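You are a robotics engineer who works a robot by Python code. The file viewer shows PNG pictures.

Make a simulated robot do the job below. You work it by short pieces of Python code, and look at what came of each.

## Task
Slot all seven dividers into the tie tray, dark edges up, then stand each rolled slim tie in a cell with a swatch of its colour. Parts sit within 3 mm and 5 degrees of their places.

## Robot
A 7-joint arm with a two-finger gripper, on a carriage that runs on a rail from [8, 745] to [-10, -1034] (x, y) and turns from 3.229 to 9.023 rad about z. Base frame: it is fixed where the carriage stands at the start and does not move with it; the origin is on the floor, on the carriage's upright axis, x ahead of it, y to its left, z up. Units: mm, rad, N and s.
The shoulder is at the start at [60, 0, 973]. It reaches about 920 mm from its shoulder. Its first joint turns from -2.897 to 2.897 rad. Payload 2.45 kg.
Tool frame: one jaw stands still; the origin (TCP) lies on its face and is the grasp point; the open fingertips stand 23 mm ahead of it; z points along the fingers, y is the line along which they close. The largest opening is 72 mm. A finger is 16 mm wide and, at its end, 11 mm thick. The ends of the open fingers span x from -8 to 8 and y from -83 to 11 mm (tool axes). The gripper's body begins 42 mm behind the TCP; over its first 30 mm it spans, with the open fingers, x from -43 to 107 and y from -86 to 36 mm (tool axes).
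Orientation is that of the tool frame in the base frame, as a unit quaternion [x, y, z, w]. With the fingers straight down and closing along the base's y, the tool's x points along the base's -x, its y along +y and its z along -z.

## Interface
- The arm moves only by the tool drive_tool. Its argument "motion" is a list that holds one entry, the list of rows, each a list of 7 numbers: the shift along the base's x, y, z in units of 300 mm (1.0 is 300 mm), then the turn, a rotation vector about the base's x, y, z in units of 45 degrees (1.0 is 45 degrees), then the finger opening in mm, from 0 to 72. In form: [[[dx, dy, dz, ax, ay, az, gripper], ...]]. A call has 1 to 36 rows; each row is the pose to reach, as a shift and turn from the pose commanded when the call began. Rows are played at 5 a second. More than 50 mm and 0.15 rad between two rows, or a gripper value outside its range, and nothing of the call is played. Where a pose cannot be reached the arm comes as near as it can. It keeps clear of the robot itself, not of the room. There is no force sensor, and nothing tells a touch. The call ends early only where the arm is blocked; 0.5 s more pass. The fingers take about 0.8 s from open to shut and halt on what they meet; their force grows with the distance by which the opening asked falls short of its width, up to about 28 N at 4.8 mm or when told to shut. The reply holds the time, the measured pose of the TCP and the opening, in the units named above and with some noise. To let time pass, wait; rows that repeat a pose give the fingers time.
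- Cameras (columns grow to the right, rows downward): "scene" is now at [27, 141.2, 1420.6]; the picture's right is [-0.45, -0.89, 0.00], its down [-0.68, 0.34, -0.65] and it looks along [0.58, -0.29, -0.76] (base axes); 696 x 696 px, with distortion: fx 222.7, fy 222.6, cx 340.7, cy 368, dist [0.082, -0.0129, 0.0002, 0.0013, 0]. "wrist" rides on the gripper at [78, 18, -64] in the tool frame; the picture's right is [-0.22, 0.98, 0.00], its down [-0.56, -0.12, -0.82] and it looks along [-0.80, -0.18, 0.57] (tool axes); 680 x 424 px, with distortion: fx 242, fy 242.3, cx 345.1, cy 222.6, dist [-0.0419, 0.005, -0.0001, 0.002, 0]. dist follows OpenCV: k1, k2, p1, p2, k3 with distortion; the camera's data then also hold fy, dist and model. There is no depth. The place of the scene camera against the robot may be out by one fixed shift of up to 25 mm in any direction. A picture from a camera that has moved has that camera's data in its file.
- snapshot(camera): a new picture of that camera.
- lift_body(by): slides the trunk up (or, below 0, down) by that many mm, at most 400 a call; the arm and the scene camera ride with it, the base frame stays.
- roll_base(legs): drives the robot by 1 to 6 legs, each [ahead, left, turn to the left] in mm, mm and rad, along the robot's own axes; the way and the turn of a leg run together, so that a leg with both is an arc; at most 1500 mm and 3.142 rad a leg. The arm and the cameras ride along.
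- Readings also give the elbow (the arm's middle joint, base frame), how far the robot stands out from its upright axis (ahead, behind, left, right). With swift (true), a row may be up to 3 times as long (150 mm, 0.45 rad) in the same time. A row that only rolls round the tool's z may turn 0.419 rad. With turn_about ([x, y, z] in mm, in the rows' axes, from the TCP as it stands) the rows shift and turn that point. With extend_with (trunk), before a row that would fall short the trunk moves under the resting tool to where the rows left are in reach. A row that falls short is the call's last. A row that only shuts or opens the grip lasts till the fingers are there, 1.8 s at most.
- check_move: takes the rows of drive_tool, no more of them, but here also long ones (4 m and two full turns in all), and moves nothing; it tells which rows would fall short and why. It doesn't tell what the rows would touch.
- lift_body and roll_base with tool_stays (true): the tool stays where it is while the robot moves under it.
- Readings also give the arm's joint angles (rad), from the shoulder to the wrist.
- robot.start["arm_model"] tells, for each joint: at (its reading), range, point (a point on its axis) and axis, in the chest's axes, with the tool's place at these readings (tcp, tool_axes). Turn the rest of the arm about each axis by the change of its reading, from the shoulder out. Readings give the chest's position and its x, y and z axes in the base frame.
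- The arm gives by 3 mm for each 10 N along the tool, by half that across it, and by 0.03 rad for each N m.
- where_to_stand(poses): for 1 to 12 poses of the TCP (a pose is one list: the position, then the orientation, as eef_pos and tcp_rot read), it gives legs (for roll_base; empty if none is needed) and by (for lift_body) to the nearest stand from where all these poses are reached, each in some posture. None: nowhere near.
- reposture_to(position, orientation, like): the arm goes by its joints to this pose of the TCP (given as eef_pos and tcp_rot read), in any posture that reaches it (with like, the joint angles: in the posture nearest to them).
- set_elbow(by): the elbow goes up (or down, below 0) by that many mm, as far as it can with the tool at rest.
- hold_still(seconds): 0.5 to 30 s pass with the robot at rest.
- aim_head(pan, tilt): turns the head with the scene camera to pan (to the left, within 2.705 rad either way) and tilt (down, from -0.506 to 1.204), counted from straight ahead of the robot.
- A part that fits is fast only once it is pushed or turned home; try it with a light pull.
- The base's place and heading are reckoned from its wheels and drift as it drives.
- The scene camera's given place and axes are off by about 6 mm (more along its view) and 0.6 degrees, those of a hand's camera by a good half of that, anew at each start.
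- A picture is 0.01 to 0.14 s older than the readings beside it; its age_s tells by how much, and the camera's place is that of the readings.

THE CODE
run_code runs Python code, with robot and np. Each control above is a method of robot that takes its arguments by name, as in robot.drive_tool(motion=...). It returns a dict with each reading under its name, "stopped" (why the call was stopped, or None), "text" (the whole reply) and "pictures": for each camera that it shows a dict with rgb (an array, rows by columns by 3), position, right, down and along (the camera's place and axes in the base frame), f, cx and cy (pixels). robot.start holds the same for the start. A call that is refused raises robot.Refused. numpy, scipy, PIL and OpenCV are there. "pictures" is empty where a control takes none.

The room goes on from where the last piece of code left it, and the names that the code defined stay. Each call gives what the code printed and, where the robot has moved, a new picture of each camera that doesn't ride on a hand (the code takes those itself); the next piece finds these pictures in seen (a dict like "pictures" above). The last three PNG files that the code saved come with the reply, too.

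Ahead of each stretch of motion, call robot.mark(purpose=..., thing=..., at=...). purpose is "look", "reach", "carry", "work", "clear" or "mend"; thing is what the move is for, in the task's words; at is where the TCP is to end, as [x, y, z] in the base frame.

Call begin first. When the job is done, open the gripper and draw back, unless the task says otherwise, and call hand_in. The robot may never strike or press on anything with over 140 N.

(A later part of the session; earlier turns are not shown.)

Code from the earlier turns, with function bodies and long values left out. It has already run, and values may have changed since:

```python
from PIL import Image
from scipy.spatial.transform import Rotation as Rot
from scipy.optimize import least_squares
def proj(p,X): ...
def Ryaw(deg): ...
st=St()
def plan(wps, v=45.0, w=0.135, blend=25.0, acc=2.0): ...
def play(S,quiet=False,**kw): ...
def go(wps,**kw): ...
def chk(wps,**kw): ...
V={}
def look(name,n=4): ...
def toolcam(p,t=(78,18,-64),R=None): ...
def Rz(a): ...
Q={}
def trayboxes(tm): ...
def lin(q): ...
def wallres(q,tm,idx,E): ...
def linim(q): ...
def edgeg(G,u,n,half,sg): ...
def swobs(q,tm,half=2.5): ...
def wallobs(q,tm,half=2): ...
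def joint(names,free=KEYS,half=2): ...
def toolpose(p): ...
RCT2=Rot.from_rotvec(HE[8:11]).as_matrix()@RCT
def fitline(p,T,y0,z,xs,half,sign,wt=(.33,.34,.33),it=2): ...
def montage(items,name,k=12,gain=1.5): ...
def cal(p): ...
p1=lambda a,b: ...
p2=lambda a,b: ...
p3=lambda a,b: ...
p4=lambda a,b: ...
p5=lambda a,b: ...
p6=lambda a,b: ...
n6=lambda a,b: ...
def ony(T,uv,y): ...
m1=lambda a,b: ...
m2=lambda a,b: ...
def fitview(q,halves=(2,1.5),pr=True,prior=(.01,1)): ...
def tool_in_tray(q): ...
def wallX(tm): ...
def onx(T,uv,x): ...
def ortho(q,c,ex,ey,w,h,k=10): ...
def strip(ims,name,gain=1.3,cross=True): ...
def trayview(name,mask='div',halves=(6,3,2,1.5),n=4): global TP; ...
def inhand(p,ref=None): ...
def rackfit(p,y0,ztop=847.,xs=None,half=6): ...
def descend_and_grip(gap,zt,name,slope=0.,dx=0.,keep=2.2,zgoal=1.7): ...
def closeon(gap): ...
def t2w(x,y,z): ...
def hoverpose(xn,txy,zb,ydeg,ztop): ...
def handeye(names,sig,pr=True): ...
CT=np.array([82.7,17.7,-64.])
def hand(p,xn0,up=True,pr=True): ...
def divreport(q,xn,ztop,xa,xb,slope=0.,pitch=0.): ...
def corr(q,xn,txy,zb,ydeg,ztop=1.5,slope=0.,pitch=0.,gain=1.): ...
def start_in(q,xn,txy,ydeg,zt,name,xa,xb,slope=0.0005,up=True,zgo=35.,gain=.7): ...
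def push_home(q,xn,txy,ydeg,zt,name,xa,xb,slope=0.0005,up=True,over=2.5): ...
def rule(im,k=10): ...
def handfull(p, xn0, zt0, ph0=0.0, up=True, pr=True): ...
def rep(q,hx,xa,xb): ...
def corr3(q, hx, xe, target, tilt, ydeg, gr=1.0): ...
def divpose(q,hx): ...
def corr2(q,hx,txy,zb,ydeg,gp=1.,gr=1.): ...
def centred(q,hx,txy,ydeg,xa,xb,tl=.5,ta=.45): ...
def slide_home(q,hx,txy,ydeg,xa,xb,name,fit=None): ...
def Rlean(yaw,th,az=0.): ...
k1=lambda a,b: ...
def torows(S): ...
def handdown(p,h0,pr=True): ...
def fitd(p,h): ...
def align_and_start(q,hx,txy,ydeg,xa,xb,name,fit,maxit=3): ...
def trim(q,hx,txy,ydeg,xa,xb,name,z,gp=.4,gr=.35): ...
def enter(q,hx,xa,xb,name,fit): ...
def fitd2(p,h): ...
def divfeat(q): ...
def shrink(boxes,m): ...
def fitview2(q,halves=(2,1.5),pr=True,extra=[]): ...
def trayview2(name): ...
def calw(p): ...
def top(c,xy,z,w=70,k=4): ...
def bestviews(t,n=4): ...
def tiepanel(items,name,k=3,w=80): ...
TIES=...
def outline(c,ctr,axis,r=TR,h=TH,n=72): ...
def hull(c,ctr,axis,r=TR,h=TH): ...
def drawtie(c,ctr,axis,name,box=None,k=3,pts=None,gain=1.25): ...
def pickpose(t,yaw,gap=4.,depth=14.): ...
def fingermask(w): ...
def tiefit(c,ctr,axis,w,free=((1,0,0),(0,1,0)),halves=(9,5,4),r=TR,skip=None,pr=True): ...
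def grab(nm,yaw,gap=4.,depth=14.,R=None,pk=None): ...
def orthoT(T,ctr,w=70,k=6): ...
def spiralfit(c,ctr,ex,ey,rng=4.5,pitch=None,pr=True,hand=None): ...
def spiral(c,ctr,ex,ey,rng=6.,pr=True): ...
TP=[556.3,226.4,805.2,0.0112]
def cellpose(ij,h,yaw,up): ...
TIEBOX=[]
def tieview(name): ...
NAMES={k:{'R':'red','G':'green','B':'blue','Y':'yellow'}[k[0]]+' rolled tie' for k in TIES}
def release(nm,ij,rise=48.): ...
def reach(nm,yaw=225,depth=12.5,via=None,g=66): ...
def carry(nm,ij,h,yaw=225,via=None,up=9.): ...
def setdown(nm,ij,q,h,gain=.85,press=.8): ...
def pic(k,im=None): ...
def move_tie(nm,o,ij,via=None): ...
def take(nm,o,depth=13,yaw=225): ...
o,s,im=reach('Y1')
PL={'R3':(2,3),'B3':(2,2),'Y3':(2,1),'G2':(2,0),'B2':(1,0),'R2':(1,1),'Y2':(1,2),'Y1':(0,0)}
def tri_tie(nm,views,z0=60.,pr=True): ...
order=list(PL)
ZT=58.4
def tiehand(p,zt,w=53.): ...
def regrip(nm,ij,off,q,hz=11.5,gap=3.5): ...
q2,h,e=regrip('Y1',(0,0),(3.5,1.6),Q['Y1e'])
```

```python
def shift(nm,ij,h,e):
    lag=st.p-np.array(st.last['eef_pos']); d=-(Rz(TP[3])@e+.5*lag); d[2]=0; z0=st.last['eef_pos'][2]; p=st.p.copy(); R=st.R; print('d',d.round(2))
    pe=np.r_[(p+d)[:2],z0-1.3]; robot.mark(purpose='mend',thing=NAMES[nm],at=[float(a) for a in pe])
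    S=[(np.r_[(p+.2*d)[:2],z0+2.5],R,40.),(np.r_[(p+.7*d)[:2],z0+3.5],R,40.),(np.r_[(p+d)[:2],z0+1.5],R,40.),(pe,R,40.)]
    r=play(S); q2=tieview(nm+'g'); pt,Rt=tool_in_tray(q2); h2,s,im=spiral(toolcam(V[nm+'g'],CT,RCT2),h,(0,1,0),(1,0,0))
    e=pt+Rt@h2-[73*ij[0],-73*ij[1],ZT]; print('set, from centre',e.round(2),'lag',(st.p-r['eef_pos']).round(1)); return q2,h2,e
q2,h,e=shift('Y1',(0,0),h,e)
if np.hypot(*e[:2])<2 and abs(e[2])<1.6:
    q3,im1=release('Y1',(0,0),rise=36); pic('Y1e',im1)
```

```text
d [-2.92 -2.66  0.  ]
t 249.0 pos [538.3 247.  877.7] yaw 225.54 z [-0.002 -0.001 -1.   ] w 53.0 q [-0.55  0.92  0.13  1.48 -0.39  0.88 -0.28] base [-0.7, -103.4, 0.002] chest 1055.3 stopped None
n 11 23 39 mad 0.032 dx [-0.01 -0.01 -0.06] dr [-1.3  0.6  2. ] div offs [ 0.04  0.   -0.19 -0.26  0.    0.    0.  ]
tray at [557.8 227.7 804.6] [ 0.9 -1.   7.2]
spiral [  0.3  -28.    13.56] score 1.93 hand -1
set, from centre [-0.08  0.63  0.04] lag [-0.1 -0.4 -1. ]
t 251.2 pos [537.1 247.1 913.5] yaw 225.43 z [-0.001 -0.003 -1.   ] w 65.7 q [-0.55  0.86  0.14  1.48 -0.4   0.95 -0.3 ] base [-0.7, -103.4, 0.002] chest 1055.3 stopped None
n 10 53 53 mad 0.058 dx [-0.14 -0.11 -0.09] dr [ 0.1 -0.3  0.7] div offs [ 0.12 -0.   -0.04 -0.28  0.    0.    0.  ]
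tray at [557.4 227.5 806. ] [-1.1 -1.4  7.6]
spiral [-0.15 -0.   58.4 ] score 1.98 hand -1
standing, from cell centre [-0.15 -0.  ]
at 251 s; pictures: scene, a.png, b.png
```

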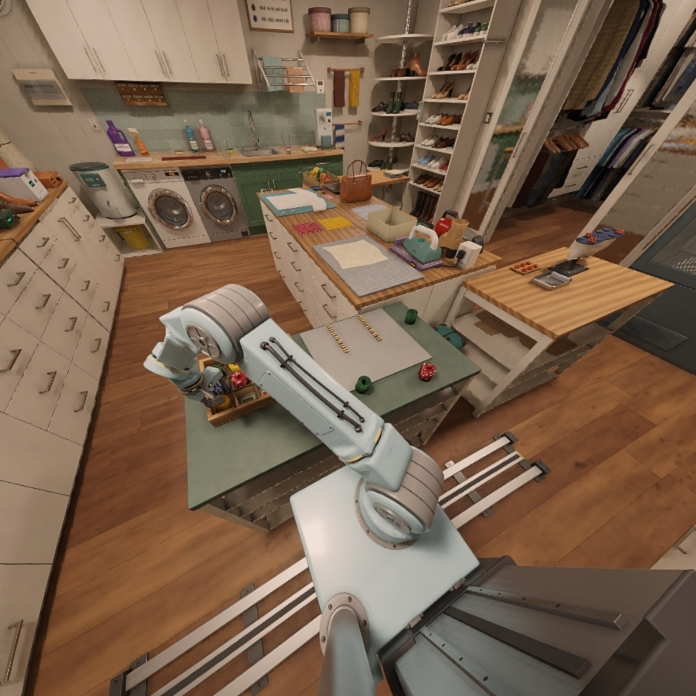

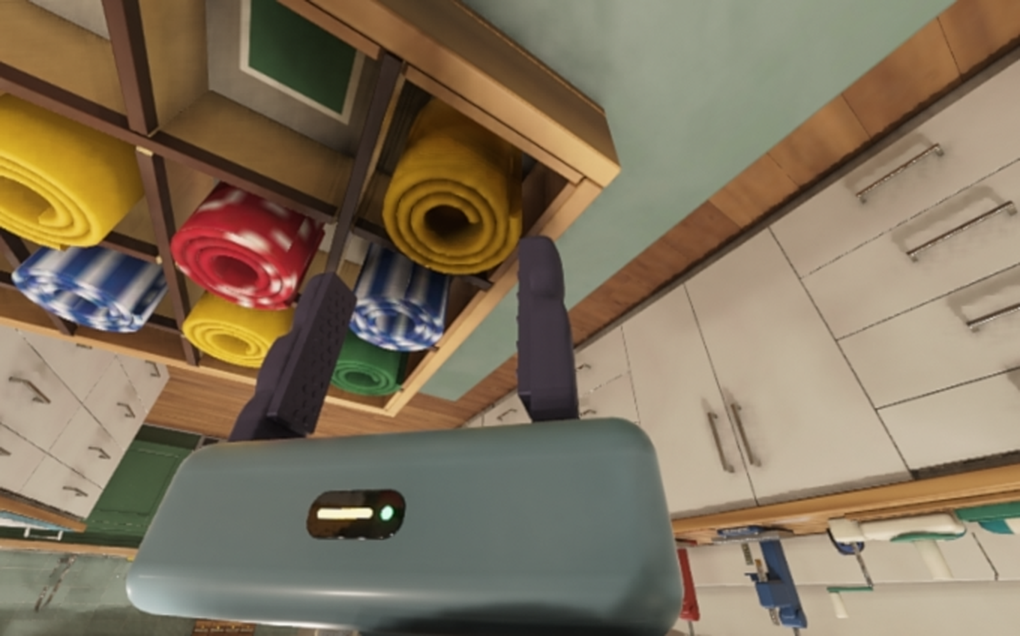

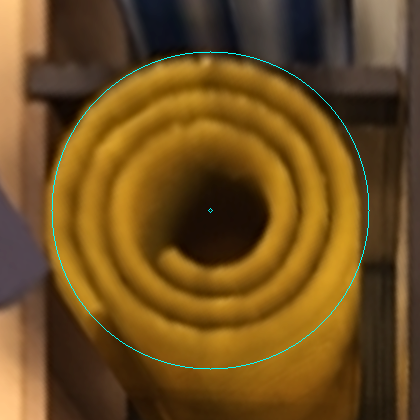

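```python
q2,h,e=regrip('B2',(1,0),(3.4,.6),Q['Y1e'],hz=12.)
if 51<st.last['gripper_width']<54.5 and np.hypot(*e[:2])<6.5:
    q2,h,e=shift('B2',(1,0),h,e)
    if np.hypot(*e[:2])<2 and abs(e[2])<1.6:
        q3,im1=release('B2',(1,0)); pic('B2e',im1)
    else: pic('B2g')
else: pic('B2f')
```

```text
pk [612.3 250.2 875.1] lag [-0.3  0.9 -0.8]
t 253.3 pos [613.2 250.2 876.7] yaw 225.43 z [ 0.003 -0.001 -1.   ] w 52.2 q [-0.5   1.06  0.13  1.14 -0.44  1.1  -0.44] base [-0.7, -103.4, 0.002] chest 1055.3 stopped None
n 0 40 26 mad 0.033 dx [ 1.22 -0.1  -0.03] dr [0.8 1.4 1.1] div offs [ 0.01  0.   -0.    0.    0.    0.    0.  ]
tray at [557.5 225.6 805.7] [-1.  -1.6  6.1]
spiral [  0.45 -27.4   13.17] score 1.82 hand -1
gripped, from centre [ 2.25  1.82 -0.06]
d [-2.72 -0.92  0.  ]
t 254.3 pos [611.  247.5 876.3] yaw 225.43 z [ 0.003 -0.003 -1.   ] w 52.2 q [-0.5   1.06  0.13  1.15 -0.44  1.1  -0.44] base [-0.7, -103.4, 0.002] chest 1055.4 stopped None
n 0 40 26 mad 0.034 dx [ 0.07 -0.5   0.32] dr [1.6 0.9 0.8] div offs [-0.    0.    0.03  0.    0.    0.    0.  ]
tray at [557.3 226.6 805.6] [-2.2 -1.3 10.5]
spiral [  0.45 -27.4   13.17] score 1.81 hand -1
set, from centre [ 0.61  0.25 -0.12] lag [ 0.5 -0.1 -0.9]
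t 256.6 pos [609.6 251.1 926.1] yaw 225.43 z [ 0.001 -0.002 -1.   ] w 66.2 q [-0.51  0.99  0.13  1.15 -0.46  1.19 -0.47] base [-0.7, -103.4, 0.002] chest 1055.3 stopped None
n 0 54 56 mad 0.052 dx [-0.78 -0.71 -0.22] dr [ 1.4 -2.1  1.4] div offs [ 0.02  0.04  0.51 -0.04 -0.03  0.    0.  ]
tray at [556.6 224.5 804.7] [-1.4  2.3  9.6]
spiral [73.45 -0.15 58.4 ] score 1.98 hand -1
standing, from cell centre [ 0.45 -0.15]
at 257 s; pictures: scene, a.png, b.png
```

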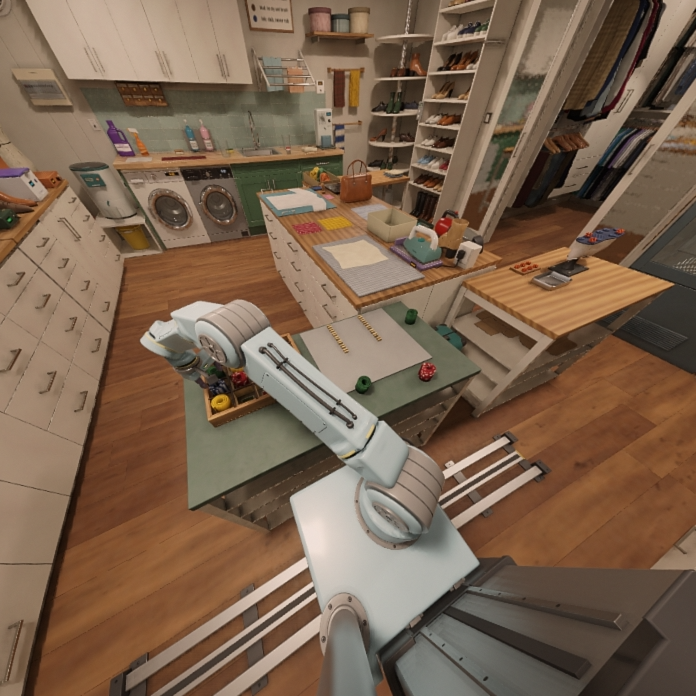

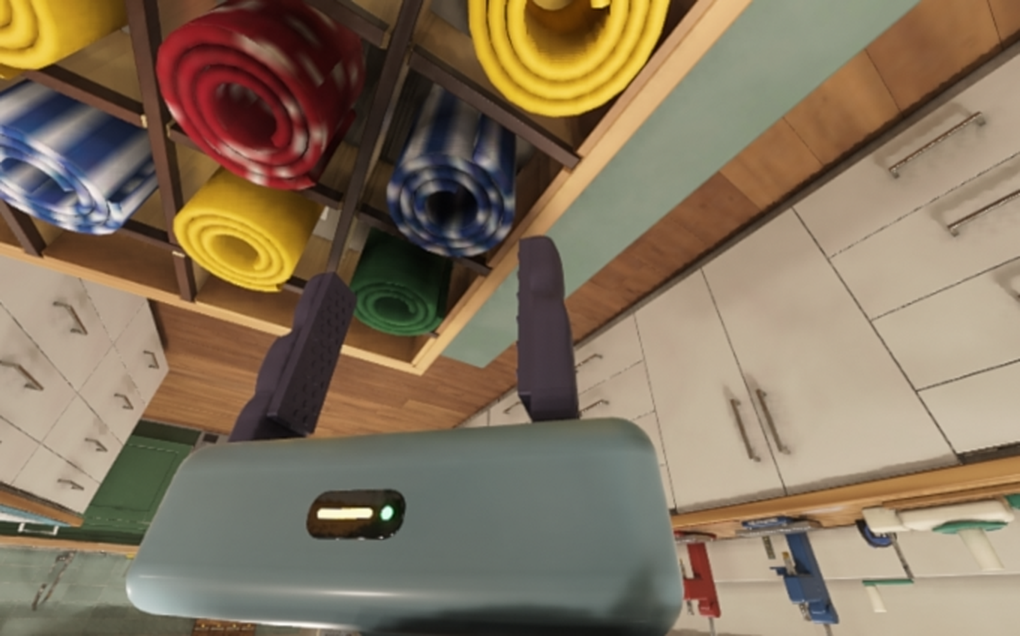

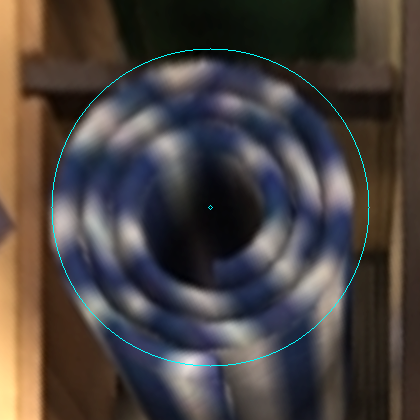

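```python
for nm,vs in [('G2',['G2e','B2e']),('R2',['R2e','B2e','B2f','B2g','Y1e','Y2e']),('Y2',['Y2e','B2e','Y1e'])]:
    tri_tie(nm,vs,58.4)
ims=[]
for k in ['G2a','R2a','Y2a','Y1a']:
    c=calw(V[k]); u=proj(c,np.array([[415,-245,830.]]))[0]; x,y=int(u[0]),int(u[1]); print(k,u,c['position'].round(0))
    ims.append(np.array(Image.fromarray(V[k]['rgb']).crop((x-65,y-65,x+65,y+65)).resize((520,520),Image.LANCZOS)))
Image.fromarray(np.vstack([np.hstack(ims[:2]),np.hstack(ims[2:])])).save('/tmp/a.png')
```

```text
G2 tri [ 3.43  0.45 57.48]
     G2e [2.7  0.15] dir [0.77 0.22] s 1.92 res [-0.02 -0.1 ]
     B2e [2.25 0.45] dir [1.36 0.19] s 1.13 res [0.07 0.17]
R2 tri [ 1.78  1.33 58.73]
     R2e [2.25 1.35] dir [0.77 0.22] s 2.01 res [ 0.22 -0.05]
     B2e [1.8 1.8] dir [ 0.76 -0.39] s 1.88 res [-0.23  0.6 ]
     B2f [2.25 0.9 ] dir [ 1.16 -0.61] s 1.95 res [ 0.09 -0.23]
     B2g [2.1  1.05] dir [ 1.18 -0.6 ] s 1.91 res [-0.07 -0.08]
Y2 few [('Y2e', array([2.1, 0.9, 0. ]))]
G2a [506.58123543 162.56303303] [ 374. -426.  980.]
R2a [547.32492942 198.23874861] [ 373. -499.  979.]
Y2a [578.23260897 221.32330095] [ 374. -573.  980.]
Y1a [404.51355857 237.65055238] [ 254. -426.  972.]
at 257 s; pictures: a.png
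```

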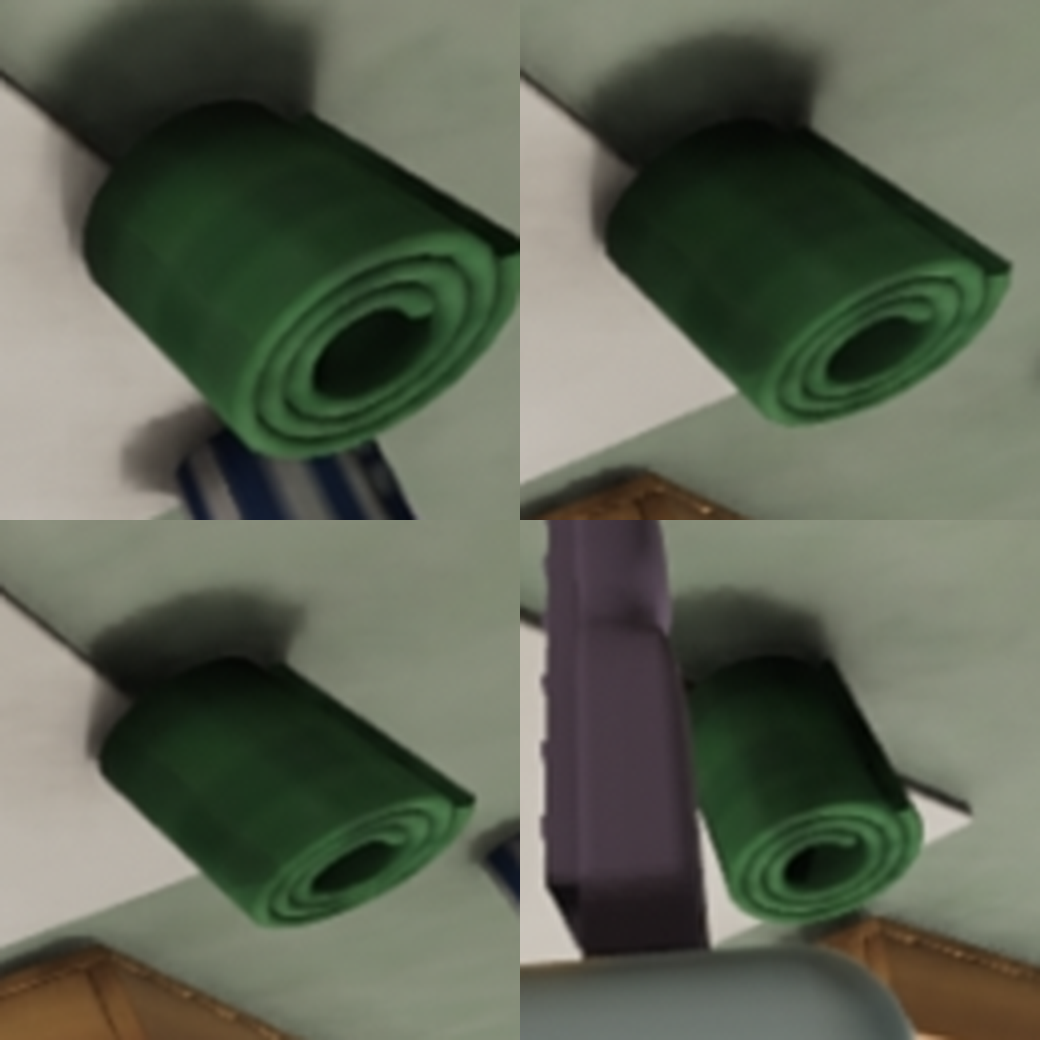

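```python
org={'G2a':(441,97),'R2a':(482,133),'Y2a':(513,156),'Y1a':(339,172)}
bot={'G2a':(303,113),'R2a':(285,122),'Y2a':(283,140),'Y1a':(309,140)}; top={'G2a':(522,249),'R2a':(491,266),'Y2a':(474,277),'Y1a':(398,292)}
def ray(c,u):
    r=least_squares(lambda x:proj(c,np.array([[x[0],x[1],830.]]))[0]-u,[415,-245.]).x; d=np.r_[r,830]-c['position']; return d/np.linalg.norm(d)
def T3(D):
    A=np.zeros((3,3));b=np.zeros(3)
    for k,v in D.items():
        c=calw(V[k]); d=ray(c,np.array(org[k])+np.array(v)/4-.5); M=np.eye(3)-np.outer(d,d); A+=M;b+=M@c['position']
    return np.linalg.solve(A,b)
B_,T_=T3(bot),T3(top); a=T_-B_; print(B_,T_,np.linalg.norm(a),a/np.linalg.norm(a))
for th in (8,10,12,14):
    ax=np.array([-np.sin(np.radians(th)),0,np.cos(np.radians(th))]); ex=np.array([0,-1.,0]); ey=np.cross(ax,ex)
    A=np.zeros((3,3));b=np.zeros(3);ss=[]
    for k in ['G2a','R2a','Y1a']:
        c=calw(V[k]); o_,s_,_=spiral(c,(411,-245,860),ex,ey,rng=7.5,pr=False); ss.append(round(s_,2)); d=o_-c['position']; d/=np.linalg.norm(d); M=np.eye(3)-np.outer(d,d); A+=M;b+=M@c['position']
    print(th,ss,np.linalg.solve(A,b).round(1))
```

```text
[ 396.58391999 -238.64372784  794.87968671] [ 382.33682069 -234.36955374  849.77798892] 56.877693241624364 [-0.25048659  0.07514676  0.96519917]
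8 [np.float64(1.05), np.float64(0.63), np.float64(0.69)] [ 405.2 -248.1  861.3]
10 [np.float64(1.15), np.float64(0.71), np.float64(0.74)] [ 407.3 -243.8  859.3]
12 [np.float64(1.53), np.float64(0.85), np.float64(1.04)] [ 408.3 -243.1  857.9]
14 [np.float64(1.77), np.float64(1.19), np.float64(1.2)] [ 408.2 -243.1  857.9]
at 257 s; pictures: none, as the robot has not moved
```

```python
def axv(a,b): v=np.array([np.tan(np.radians(a)),np.tan(np.radians(b)),1.]); return v/np.linalg.norm(v)
def frame(ax):
    ex=np.array([0,-1.,0]); ex=ex-ax*(ex@ax); ex/=np.linalg.norm(ex); return ex,np.cross(ax,ex)
for a in (-13,-15,-17,-19):
    print(a,[round(sum(spiral(calw(V[k]),(408.2,-243.1,857.9),*frame(axv(a,b)),rng=2.25,pr=False)[1] for k in ['G2a','R2a','Y1a']),2) for b in (-3,-1,1,3,5)])
def leanR(ax,yaw=225):
    r=np.cross([0,0,1.],ax); return Rot.from_rotvec(r/np.linalg.norm(r)*np.arccos(ax[2])).as_matrix()@Ryaw(yaw)
ax=axv(-15,1); R=leanR(ax); t=np.array([408.2,-243.1,858.5]); pk=t+ax*10+R[:,1]*31.5; print(pk,R.round(2))
chk([(np.r_[st.p[:2]+[-20,-40],935],st.R,66),(pk+ax*62,R,66),(pk+ax*42,R,66,30),(pk,R,66,20)])
```

```text
-13 [np.float64(3.31), np.float64(3.79), np.float64(3.67), np.float64(3.1), np.float64(2.52)]
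-15 [np.float64(3.6), np.float64(4.17), np.float64(4.13), np.float64(3.57), np.float64(2.85)]
-17 [np.float64(3.31), np.float64(3.87), np.float64(3.89), np.float64(3.44), np.float64(2.76)]
-19 [np.float64(3.13), np.float64(3.18), np.float64(3.2), np.float64(2.94), np.float64(2.68)]
[ 384.14654523 -220.71020815  862.01831414] [[-0.68 -0.68  0.26]
 [-0.71  0.71 -0.02]
 [-0.17 -0.19 -0.97]]
17 rows; every row is in reach
at 257 s; pictures: scene
```

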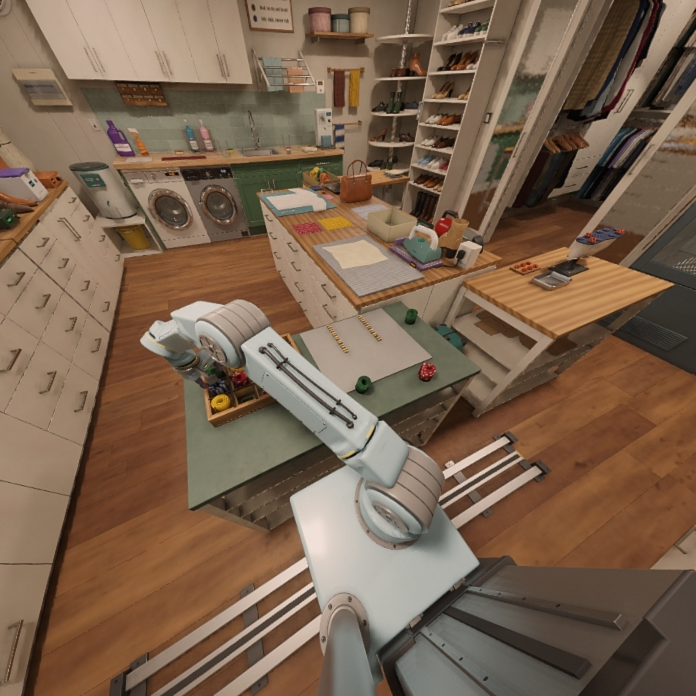

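```python
ax=axv(-15,0); R=leanR(ax); t=np.array([408.2,-243.1,858.5]); pk=t+ax*10+R[:,1]*31.5
robot.mark(purpose='reach',thing=NAMES['G1'],at=[float(a) for a in pk])
wps=[(np.r_[st.p[:2]+[-18,-36],932],st.R,67),(pk+ax*62+[6,12,0],R,67),(pk+ax*42,R,67,30)]
r=go(wps); p=look('G1a'); c=calw(p)
for a in (-12,-14,-16,-18):
    print(a,[round(float(spiral(c,t,*frame(axv(a,b)),rng=4.5,pr=False)[1]),2) for b in (-4,-2,0,2,4)])
o,s,im=spiral(c,t,*frame(ax)); pic('G1a',im)
drawtie(c,o,-ax,'/tmp/c.png')
```

```text
t 260.1 pos [ 374.8 -219.8  904. ] yaw 225.67 z [ 0.256 -0.002 -0.967] w 66.2 q [ 0.45  0.48  0.05  2.56 -0.51 -0.18 -0.59] base [-0.7, -103.4, 0.002] chest 1055.3 stopped None
-12 [1.99, 2.08, 2.05, 1.9, 1.65]
-14 [2.13, 2.21, 2.19, 2.06, 1.82]
-16 [2.14, 2.21, 2.2, 2.07, 1.86]
-18 [2.05, 2.11, 2.09, 1.99, 1.8]
spiral [ 409.94 -244.6   858.97] score 2.21 hand -1
at 260 s; pictures: scene, a.png, b.png, c.png
```

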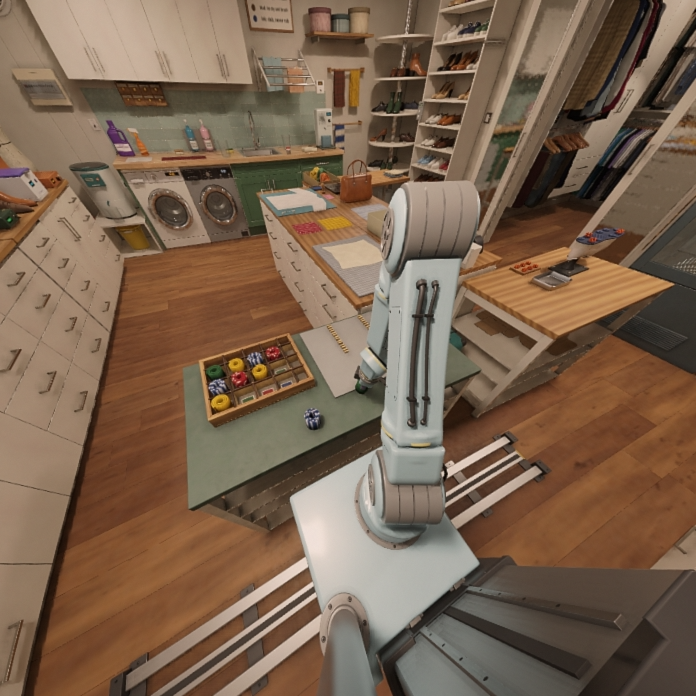

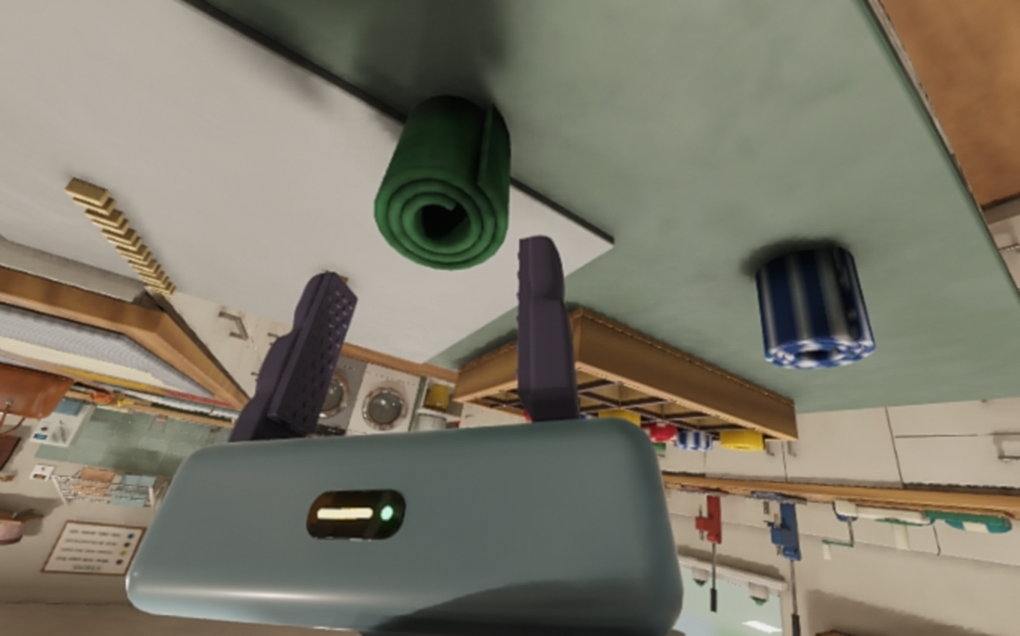

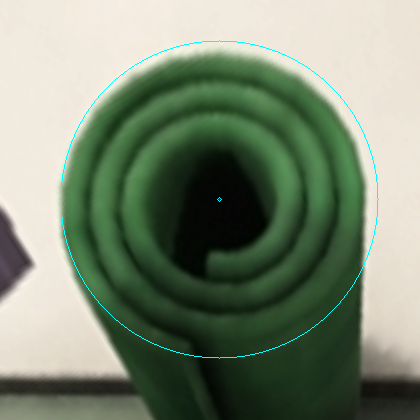

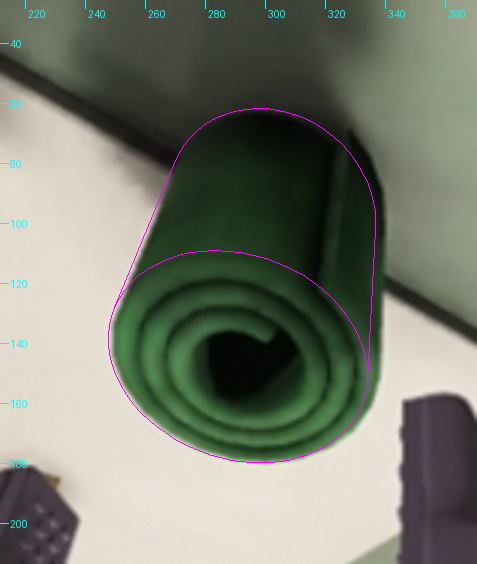

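```python
ax=axv(-15,-.7); R=leanR(ax); gap=4.3; pk=o+ax*9.5+R[:,1]*(27.4+gap)
S=plan([(pk+ax*22,R,None,20),(pk,R,None,16)],acc=1.5); pc=pk-R[:,1]*(gap-1.0)
S+=[(pk*.5+pc*.5,R,58.),(pc,R,40.),(pc,R,40.)]
r=play(S); p=look('G1b'); TIES['G1']=o
h,im=tiehand(p,10.,r['gripper_width']); T=toolcam(p,CT,RCT2)
for a in (-4,-2,0,2,4):
    row=[]
    for b in (-4,-2,0,2,4):
        z_=np.array([np.tan(np.radians(a)),np.tan(np.radians(b)),1]); z_/=np.linalg.norm(z_); e1=np.cross(z_,[1,0,0]); e1/=np.linalg.norm(e1); e2=np.cross(e1,z_)
        row.append(round(float(spiral(T,h,e1,e2,rng=1.5,pr=False)[1]),2))
    print(a,row)
pic('G1b',im); drawtie(T,h,(0,0,1),'/tmp/c.png')
```

```text
t 261.6 pos [ 388.8 -225.   862.4] yaw 226.15 z [ 0.258  0.011 -0.966] w 52.9 q [ 0.39  0.62 -0.03  2.51 -0.44 -0.3  -0.6 ] base [-0.7, -103.4, 0.002] chest 1055.3 stopped None
spiral [ -2.55 -29.05  10.  ] score 1.70 hand -1
in hand [ -0.44 -27.9    8.17]
-4 [1.09, 1.24, 1.33, 1.33, 1.19]
-2 [1.25, 1.46, 1.62, 1.61, 1.42]
0 [1.3, 1.57, 1.74, 1.72, 1.48]
2 [1.21, 1.48, 1.65, 1.62, 1.35]
4 [0.98, 1.19, 1.31, 1.25, 1.0]
at 262 s; pictures: scene, a.png, b.png, c.png
```

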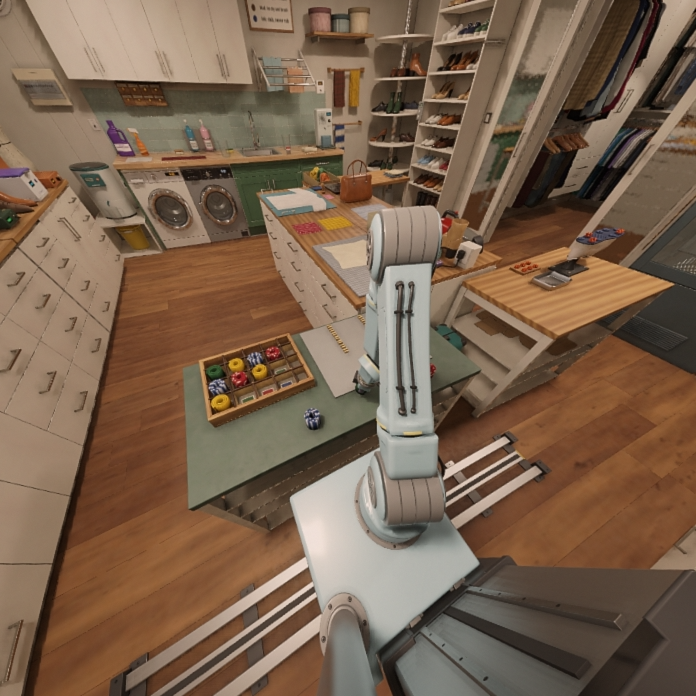

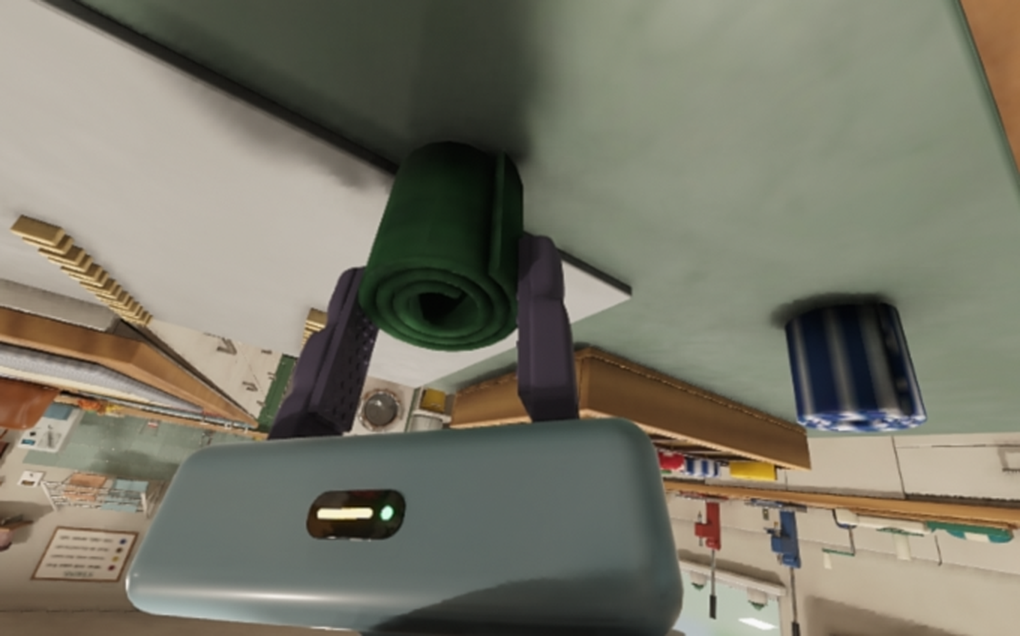

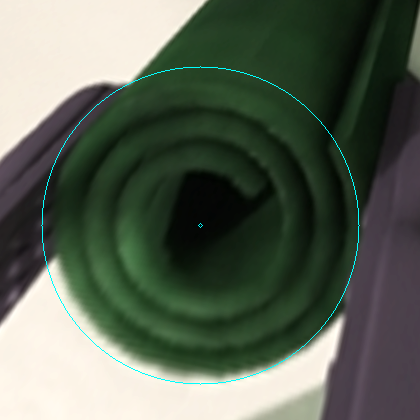

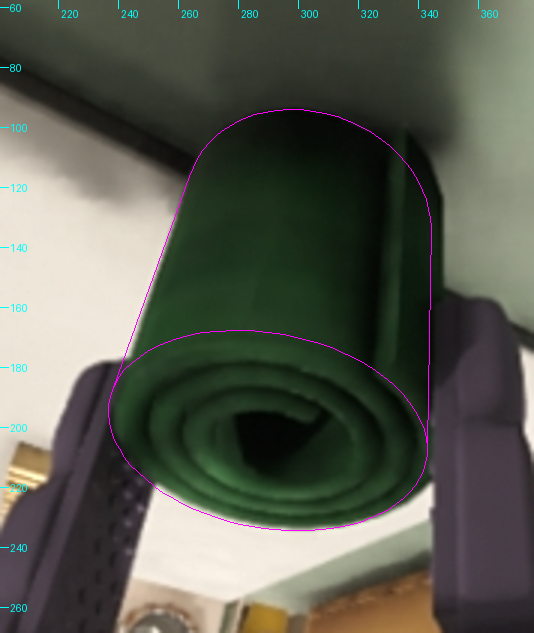

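```python
def finish(nm,h,ij,via=None):
    q,h2,im=carry(nm,ij,h,via=via); pt,Rt=tool_in_tray(q); e=pt+Rt@h2-[73*ij[0],-73*ij[1],ZT]
    if np.hypot(*e[:2])>4.5 or not 5<e[2]<12: pic(nm+'c',im); print('check carry'); return
    q2,h2,e=setdown(nm,ij,q,h2)
    if np.hypot(*e[:2])>2 or abs(e[2])>1.6: pic(nm+'d'); print('check set'); return
    q3,im1=release(nm,ij); pic(nm+'e',im1); PL[nm]=ij
def release(nm,ij,rise=48.):
    p0=st.p.copy(); R=st.R; zr=max(0,st.last['eef_pos'][2]-p0[2]); y=R[:,1]
    pe=p0+y*2+[0,0,rise]; robot.mark(purpose='clear',thing=NAMES[nm],at=[float(a) for a in pe])
    S=[(p0+[0,0,zr*.7],R,56.),(p0+y*1.2+[0,0,zr+1.],R,59.),(p0+y*2+[0,0,zr+3],R,60.)]
    sv=(st.p,st.R,st.g); st.p,st.R,st.g=S[-1]
    S+=plan([(p0+y*2+[0,0,20],R,62,14),(pe,R,67,30)],acc=1.5); st.p,st.R,st.g=sv
    r=play(S); c=np.array([73.*ij[0],-73.*ij[1]]); TIEBOX.append(((c[0]-28,c[1]-28,0),(c[0]+28,c[1]+28,60)))
    q=tieview(nm+'e'); o,s,im=spiral(q,(c[0],c[1],ZT),(0,-1,0),(1,0,0)); print('standing, from cell centre',(o[:2]-c).round(2)); return q,im
COFF=np.array([.5,0,0])
finish('G1',h,(0,1))
```

```text
18 rows; every row is in reach
t 265.6 pos [536.9 174.5 880.3] yaw 225.80 z [ 0.006  0.002 -1.   ] w 52.9 q [-0.32  0.86  0.31  1.66 -0.58  0.78 -0.17] base [-0.7, -103.4, 0.002] chest 1055.3 stopped None
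n 4 19 57 mad 0.086 dx [ 0.41 -1.77 -0.59] dr [ 5.3 -2.4  7.1] div offs [ 0.41 -0.1   0.02  0.08 -0.28  0.    0.  ]
tray at [557.9 226.2 805.9] [-5.8  1.4  4.7]
spiral [ -0.45 -27.85   8.17] score 1.64 hand -1
in hand [  0.13 -27.53   7.67]
tie top in tray, from cell centre [-1.15 -0.22  8.37] axis [ 0.004  0.008 -1.   ]
d [ 0.78  1.01 -9.65]
t 266.6 pos [538.6 172.9 872.4] yaw 225.64 z [ 0.004  0.006 -1.   ] w 52.9 q [-0.32  0.87  0.31  1.66 -0.58  0.77 -0.17] base [-0.7, -103.4, 0.002] chest 1055.3 stopped None
n 4 18 43 mad 0.048 dx [0.2  0.76 0.06] dr [-3.9  2.1 -1.6] div offs [ 0.21 -0.04 -0.04  0.55 -0.1   0.    0.  ]
tray at [557.7 226.9 806.5] [ 4.3 -2.2  9. ]
spiral [  0.15 -27.55   7.67] score 1.65 hand -1
in hand [  0.34 -27.44   7.51]
set: from cell centre [ 0.17 -0.37 -0.07] axis [ 0.003  0.001 -1.   ] lag [-0.5  0.7 -1.3]
t 268.6 pos [537.4 176.4 918.6] yaw 225.54 z [-0.002  0.004 -1.   ] w 66.5 q [-0.31  0.8   0.33  1.65 -0.57  0.88 -0.22] base [-0.7, -103.4, 0.002] chest 1055.3 stopped None
n 5 68 93 mad 0.092 dx [ 0.17 -0.7   0.01] dr [1.  0.3 2.5] div offs [ 0.26 -0.04  0.27 -0.11  0.08  0.    0.  ]
tray at [558.3 225.8 804.9] [-0.4 -0.4  8.4]
spiral [ -0.3  -73.75  58.4 ] score 1.99 hand -1
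standing, from cell centre [-0.3  -0.75]
at 269 s; pictures: scene, a.png, b.png
```

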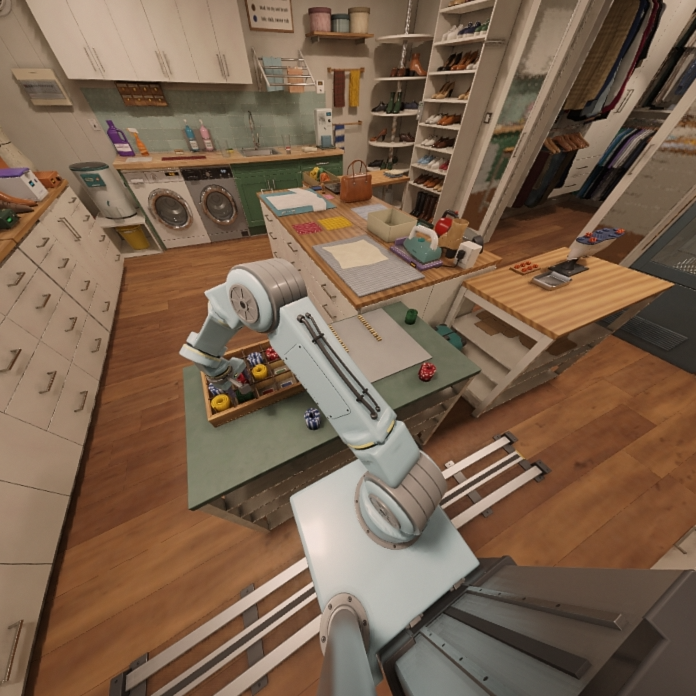

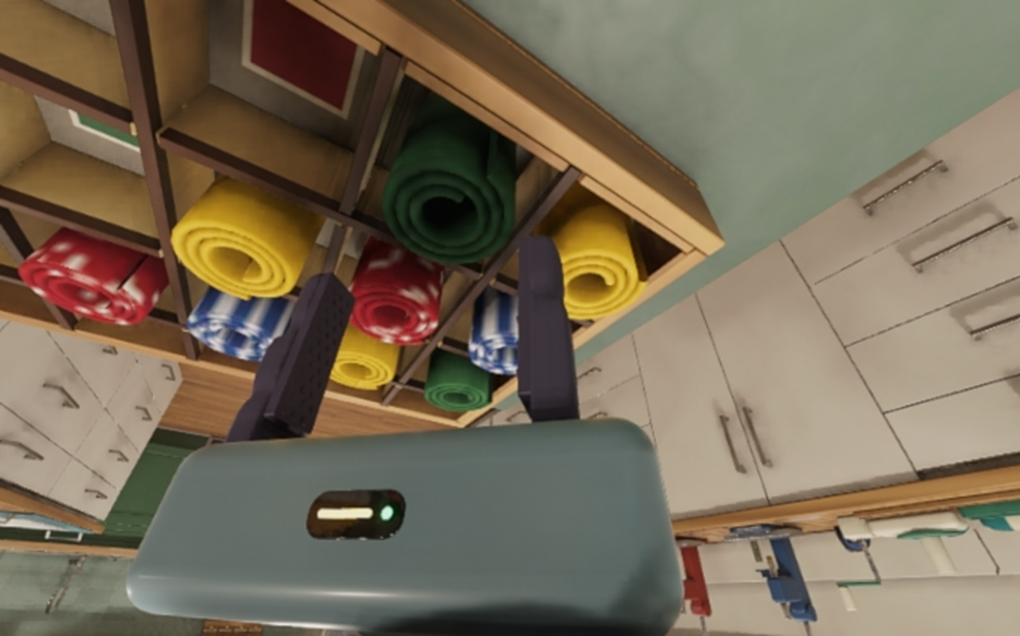

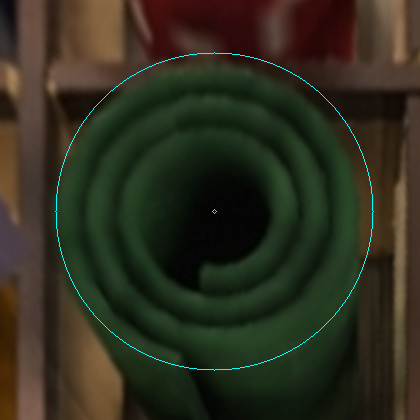

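```python
TIES['R1']=np.array([355.,-498.5,855.]); TR=27.2
o,s,im=reach('R1',g=67); pic('R1a',im)
```

```text
18 rows; every row is in reach
t 272.6 pos [ 331.8 -476.2  907.8] yaw 225.18 z [-0.002  0.004 -1.   ] w 66.5 q [ 1.23  0.68  0.38  2.   -0.62  0.64 -1.48] base [-0.7, -103.4, 0.002] chest 1054.9 stopped None
spiral [ 356.35 -497.15  855.  ] score 1.51 hand -1
was [ 355.  -498.5  855. ]
at 273 s; pictures: scene, a.png, b.png
```

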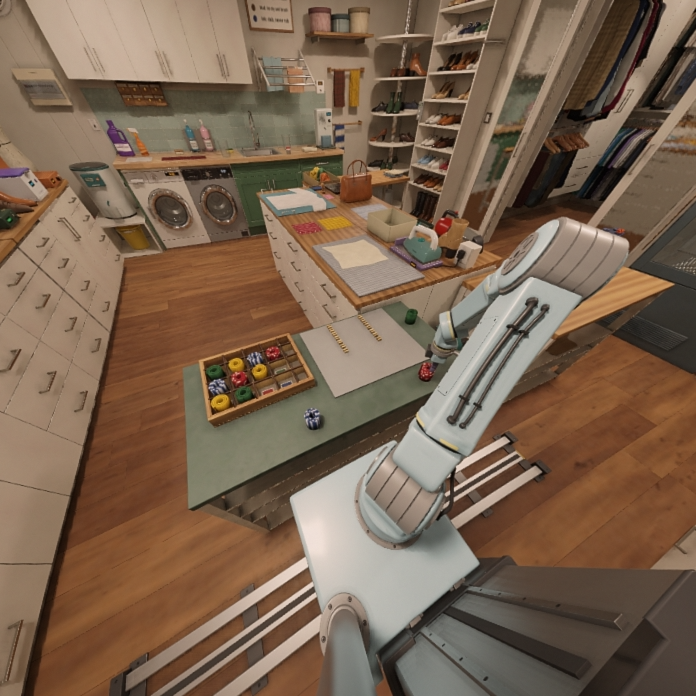

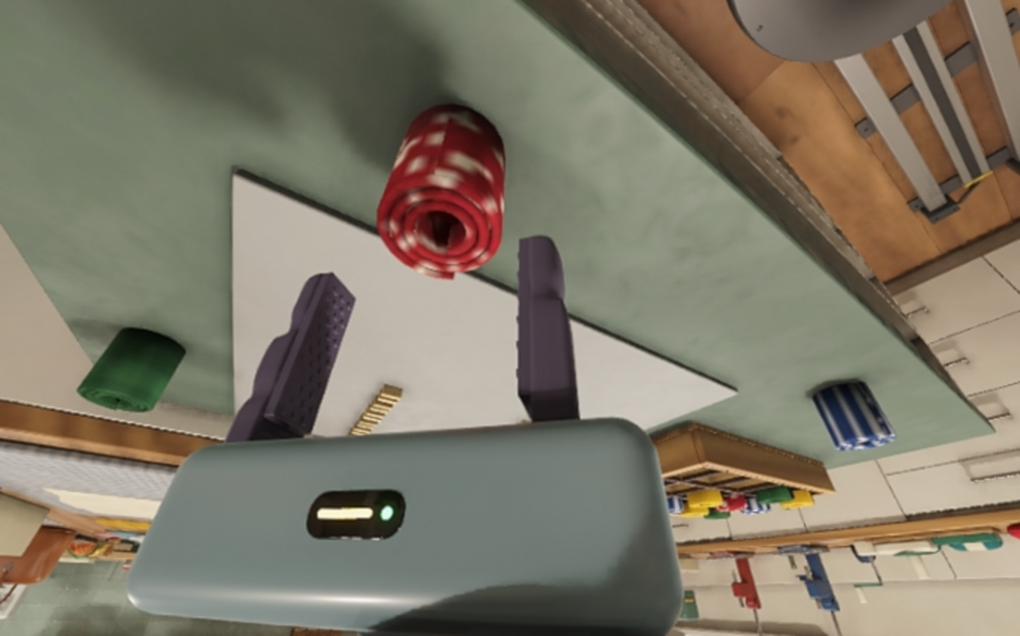

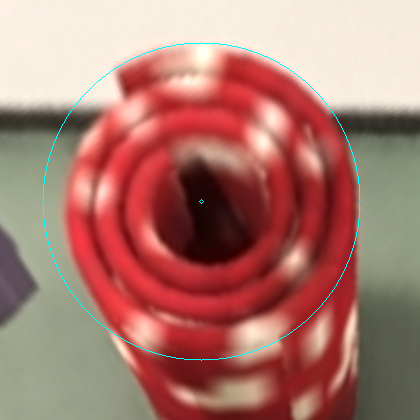

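```python
def take(nm,o,depth=13,yaw=225):
    TIES[nm]=np.array(o); r,p=grab(nm,yaw,4.5,depth); zt=r['eef_pos'][2]-o[2]
    h,im=tiehand(p,zt,r['gripper_width']); print('zt',round(zt,1)); return h,im
def move_tie(nm,o,ij,via=None):
    h,im=take(nm,o); w=st.last['gripper_width']
    if not(50.5<w<54.5 and abs(h[0])<3): pic(nm+'b',im); print('check grip'); return
    finish(nm,h,ij,via)
move_tie('R1',o,(0,2))
```

```text
t 274.2 pos [ 337.  -476.3  864.2] yaw 225.18 z [ 0.004  0.002 -1.   ] w 51.9 q [ 1.18  0.76  0.32  2.   -0.65  0.53 -1.39] base [-0.7, -103.4, 0.002] chest 1054.9 stopped None
spiral [ -3.   -26.65   9.2 ] score 1.56 hand -1
in hand [ -4.01 -27.18  10.07]
zt 9.2
check grip
at 274 s; pictures: scene, a.png, b.png
```

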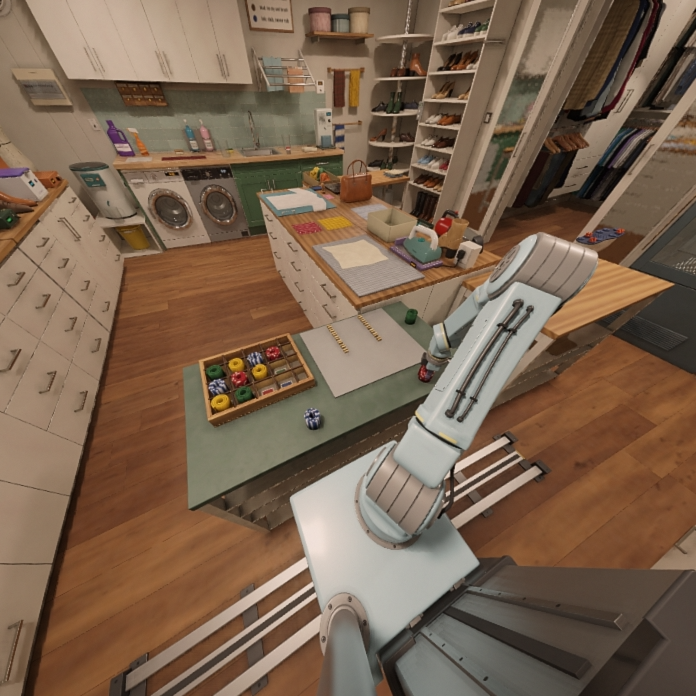

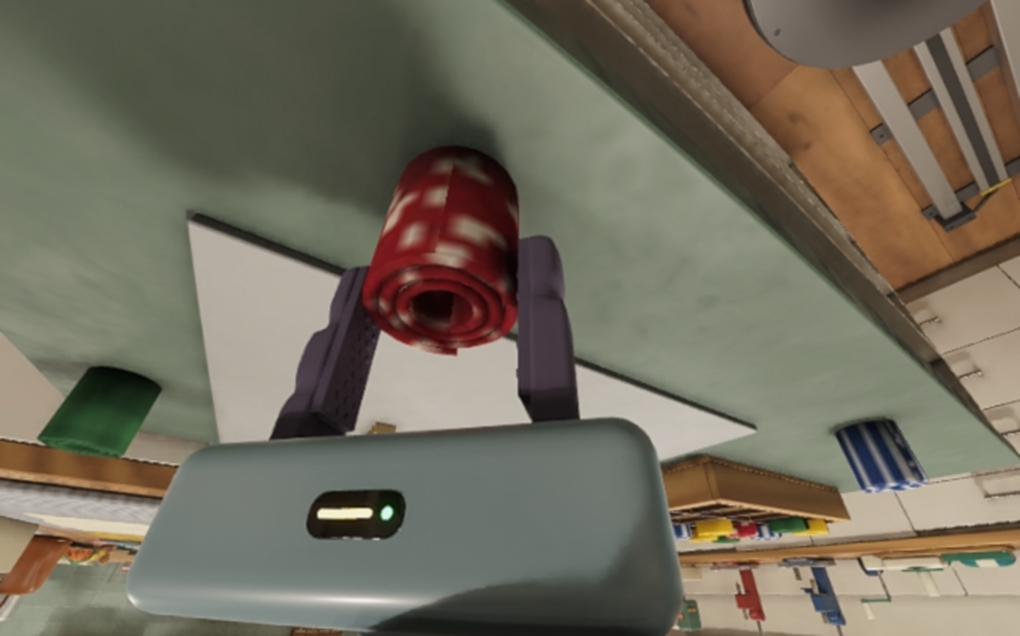

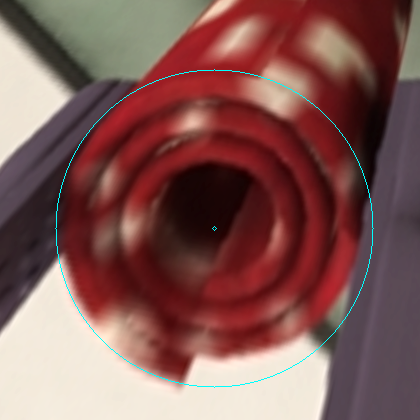

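```python
h=np.array([-3.8,-27.1,9.9]); finish('R1',h,(0,2))
```

```text
22 rows; every row is in reach
t 278.8 pos [539.5  97.5 881.6] yaw 225.64 z [ 0.004  0.006 -1.   ] w 51.9 q [-0.14  0.81  0.37  1.79 -0.65  0.72 -0.19] base [-0.7, -103.4, 0.002] chest 1055.2 stopped None
n 0 49 109 mad 0.065 dx [0.02 0.48 0.24] dr [-1.4  1.2 -0.7] div offs [ 0.6   0.12  0.01 -0.24 -0.05 -0.67 -0.03]
tray at [556.9 226.9 806.5] [ 1.7 -1.3  7.4]
spiral [ -3.9 -27.1   9.9] score 1.70 hand -1
in hand [ -4.31 -27.31  10.25]
tie top in tray, from cell centre [ 3.05 -0.75  7.2 ] axis [ 0.001  0.002 -1.   ]
d [-1.28  0.97 -8.9 ]
t 279.9 pos [536.   97.7 877.2] yaw 225.54 z [ 0.002  0.001 -1.   ] w 51.9 q [-0.14  0.82  0.37  1.8  -0.65  0.71 -0.18] base [-0.7, -103.5, 0.002] chest 1055.3 stopped None
n 0 46 104 mad 0.060 dx [-1.    0.09 -0.04] dr [-3.   0.2  2.3] div offs [ 0.58  0.11  0.01 -0.15 -0.01 -0.67 -0.04]
tray at [558.  226.2 806.1] [ 3.  -1.6  8.2]
spiral [ -4.35 -27.25  10.25] score 1.68 hand -1
in hand [ -4.55 -27.36  10.42]
set: from cell centre [ 0.47 -0.52  2.08] axis [-0.003 -0.001 -1.   ] lag [-0.9 -0.1 -3.6]
check set
at 280 s; pictures: scene, a.png
```

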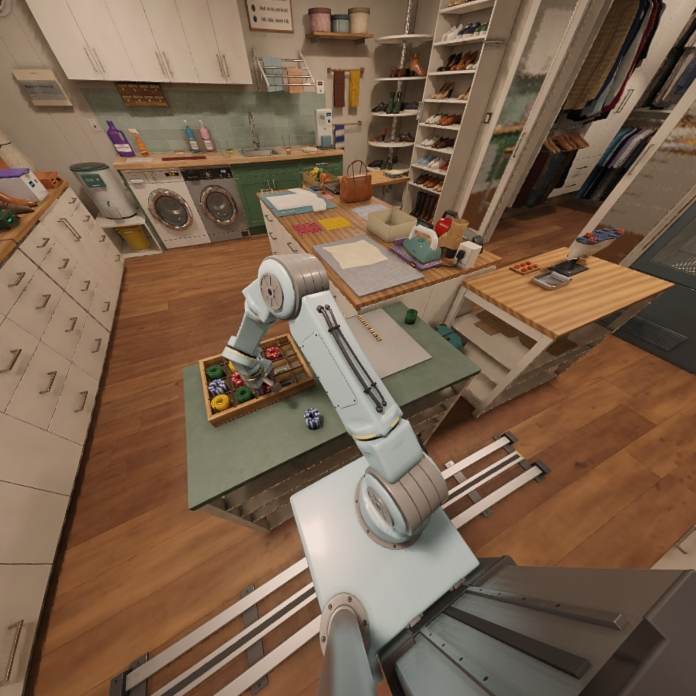

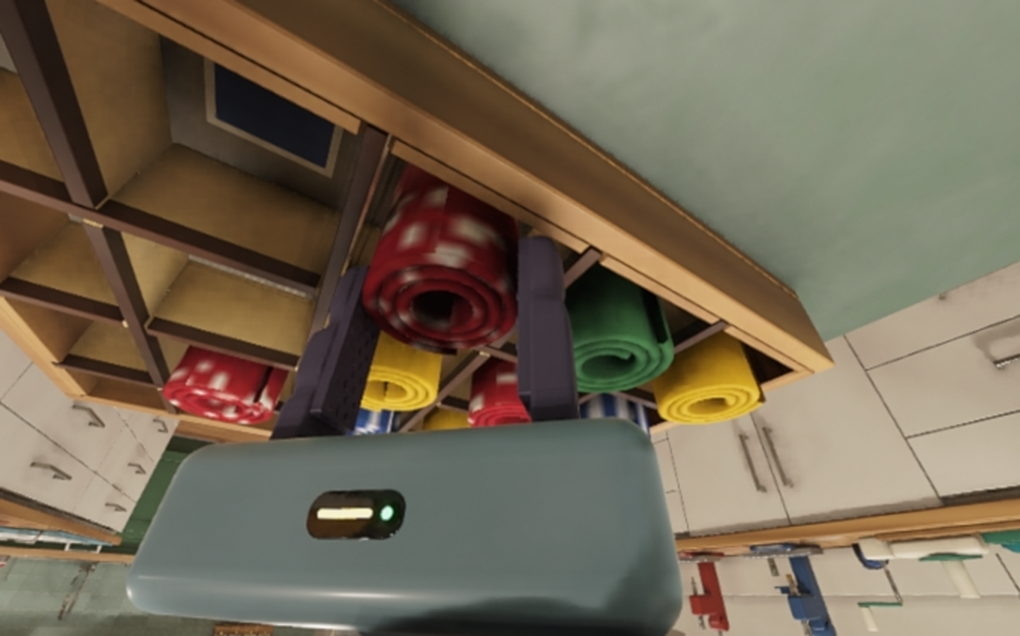

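```python
r=play([(st.p+[0,0,-1.6],st.R,40.)])
q2=tieview('R1d'); h2,im=tiehand(V['R1d'],10.4,r['gripper_width']); pt,Rt=tool_in_tray(q2); e=pt+Rt@h2-[0,-146,ZT]; print(e.round(2),(st.p-r['eef_pos']).round(1))
if np.hypot(*e[:2])<2.2 and abs(e[2])<1.6:
    q3,im1=release('R1',(0,2)); pic('R1e',im1); PL['R1']=(0,2)
```

```text
t 280.3 pos [536.   97.6 877.2] yaw 225.54 z [ 0.002  0.001 -1.   ] w 51.9 q [-0.14  0.82  0.37  1.8  -0.65  0.71 -0.18] base [-0.7, -103.4, 0.002] chest 1055.3 stopped None
n 0 46 104 mad 0.063 dx [-1.03  0.09 -0.16] dr [-3.4 -0.1  2.5] div offs [ 0.61  0.15  0.02 -0.13 -0.   -0.67 -0.06]
tray at [558.1 226.2 806.1] [ 3.4 -2.4  8. ]
spiral [ -4.5 -27.4  10.4] score 1.69 hand -1
in hand [ -4.5 -27.4  10.4]
[ 0.46 -0.6   2.08] [-0.9  0.  -5.2]
at 280 s; pictures: scene
```

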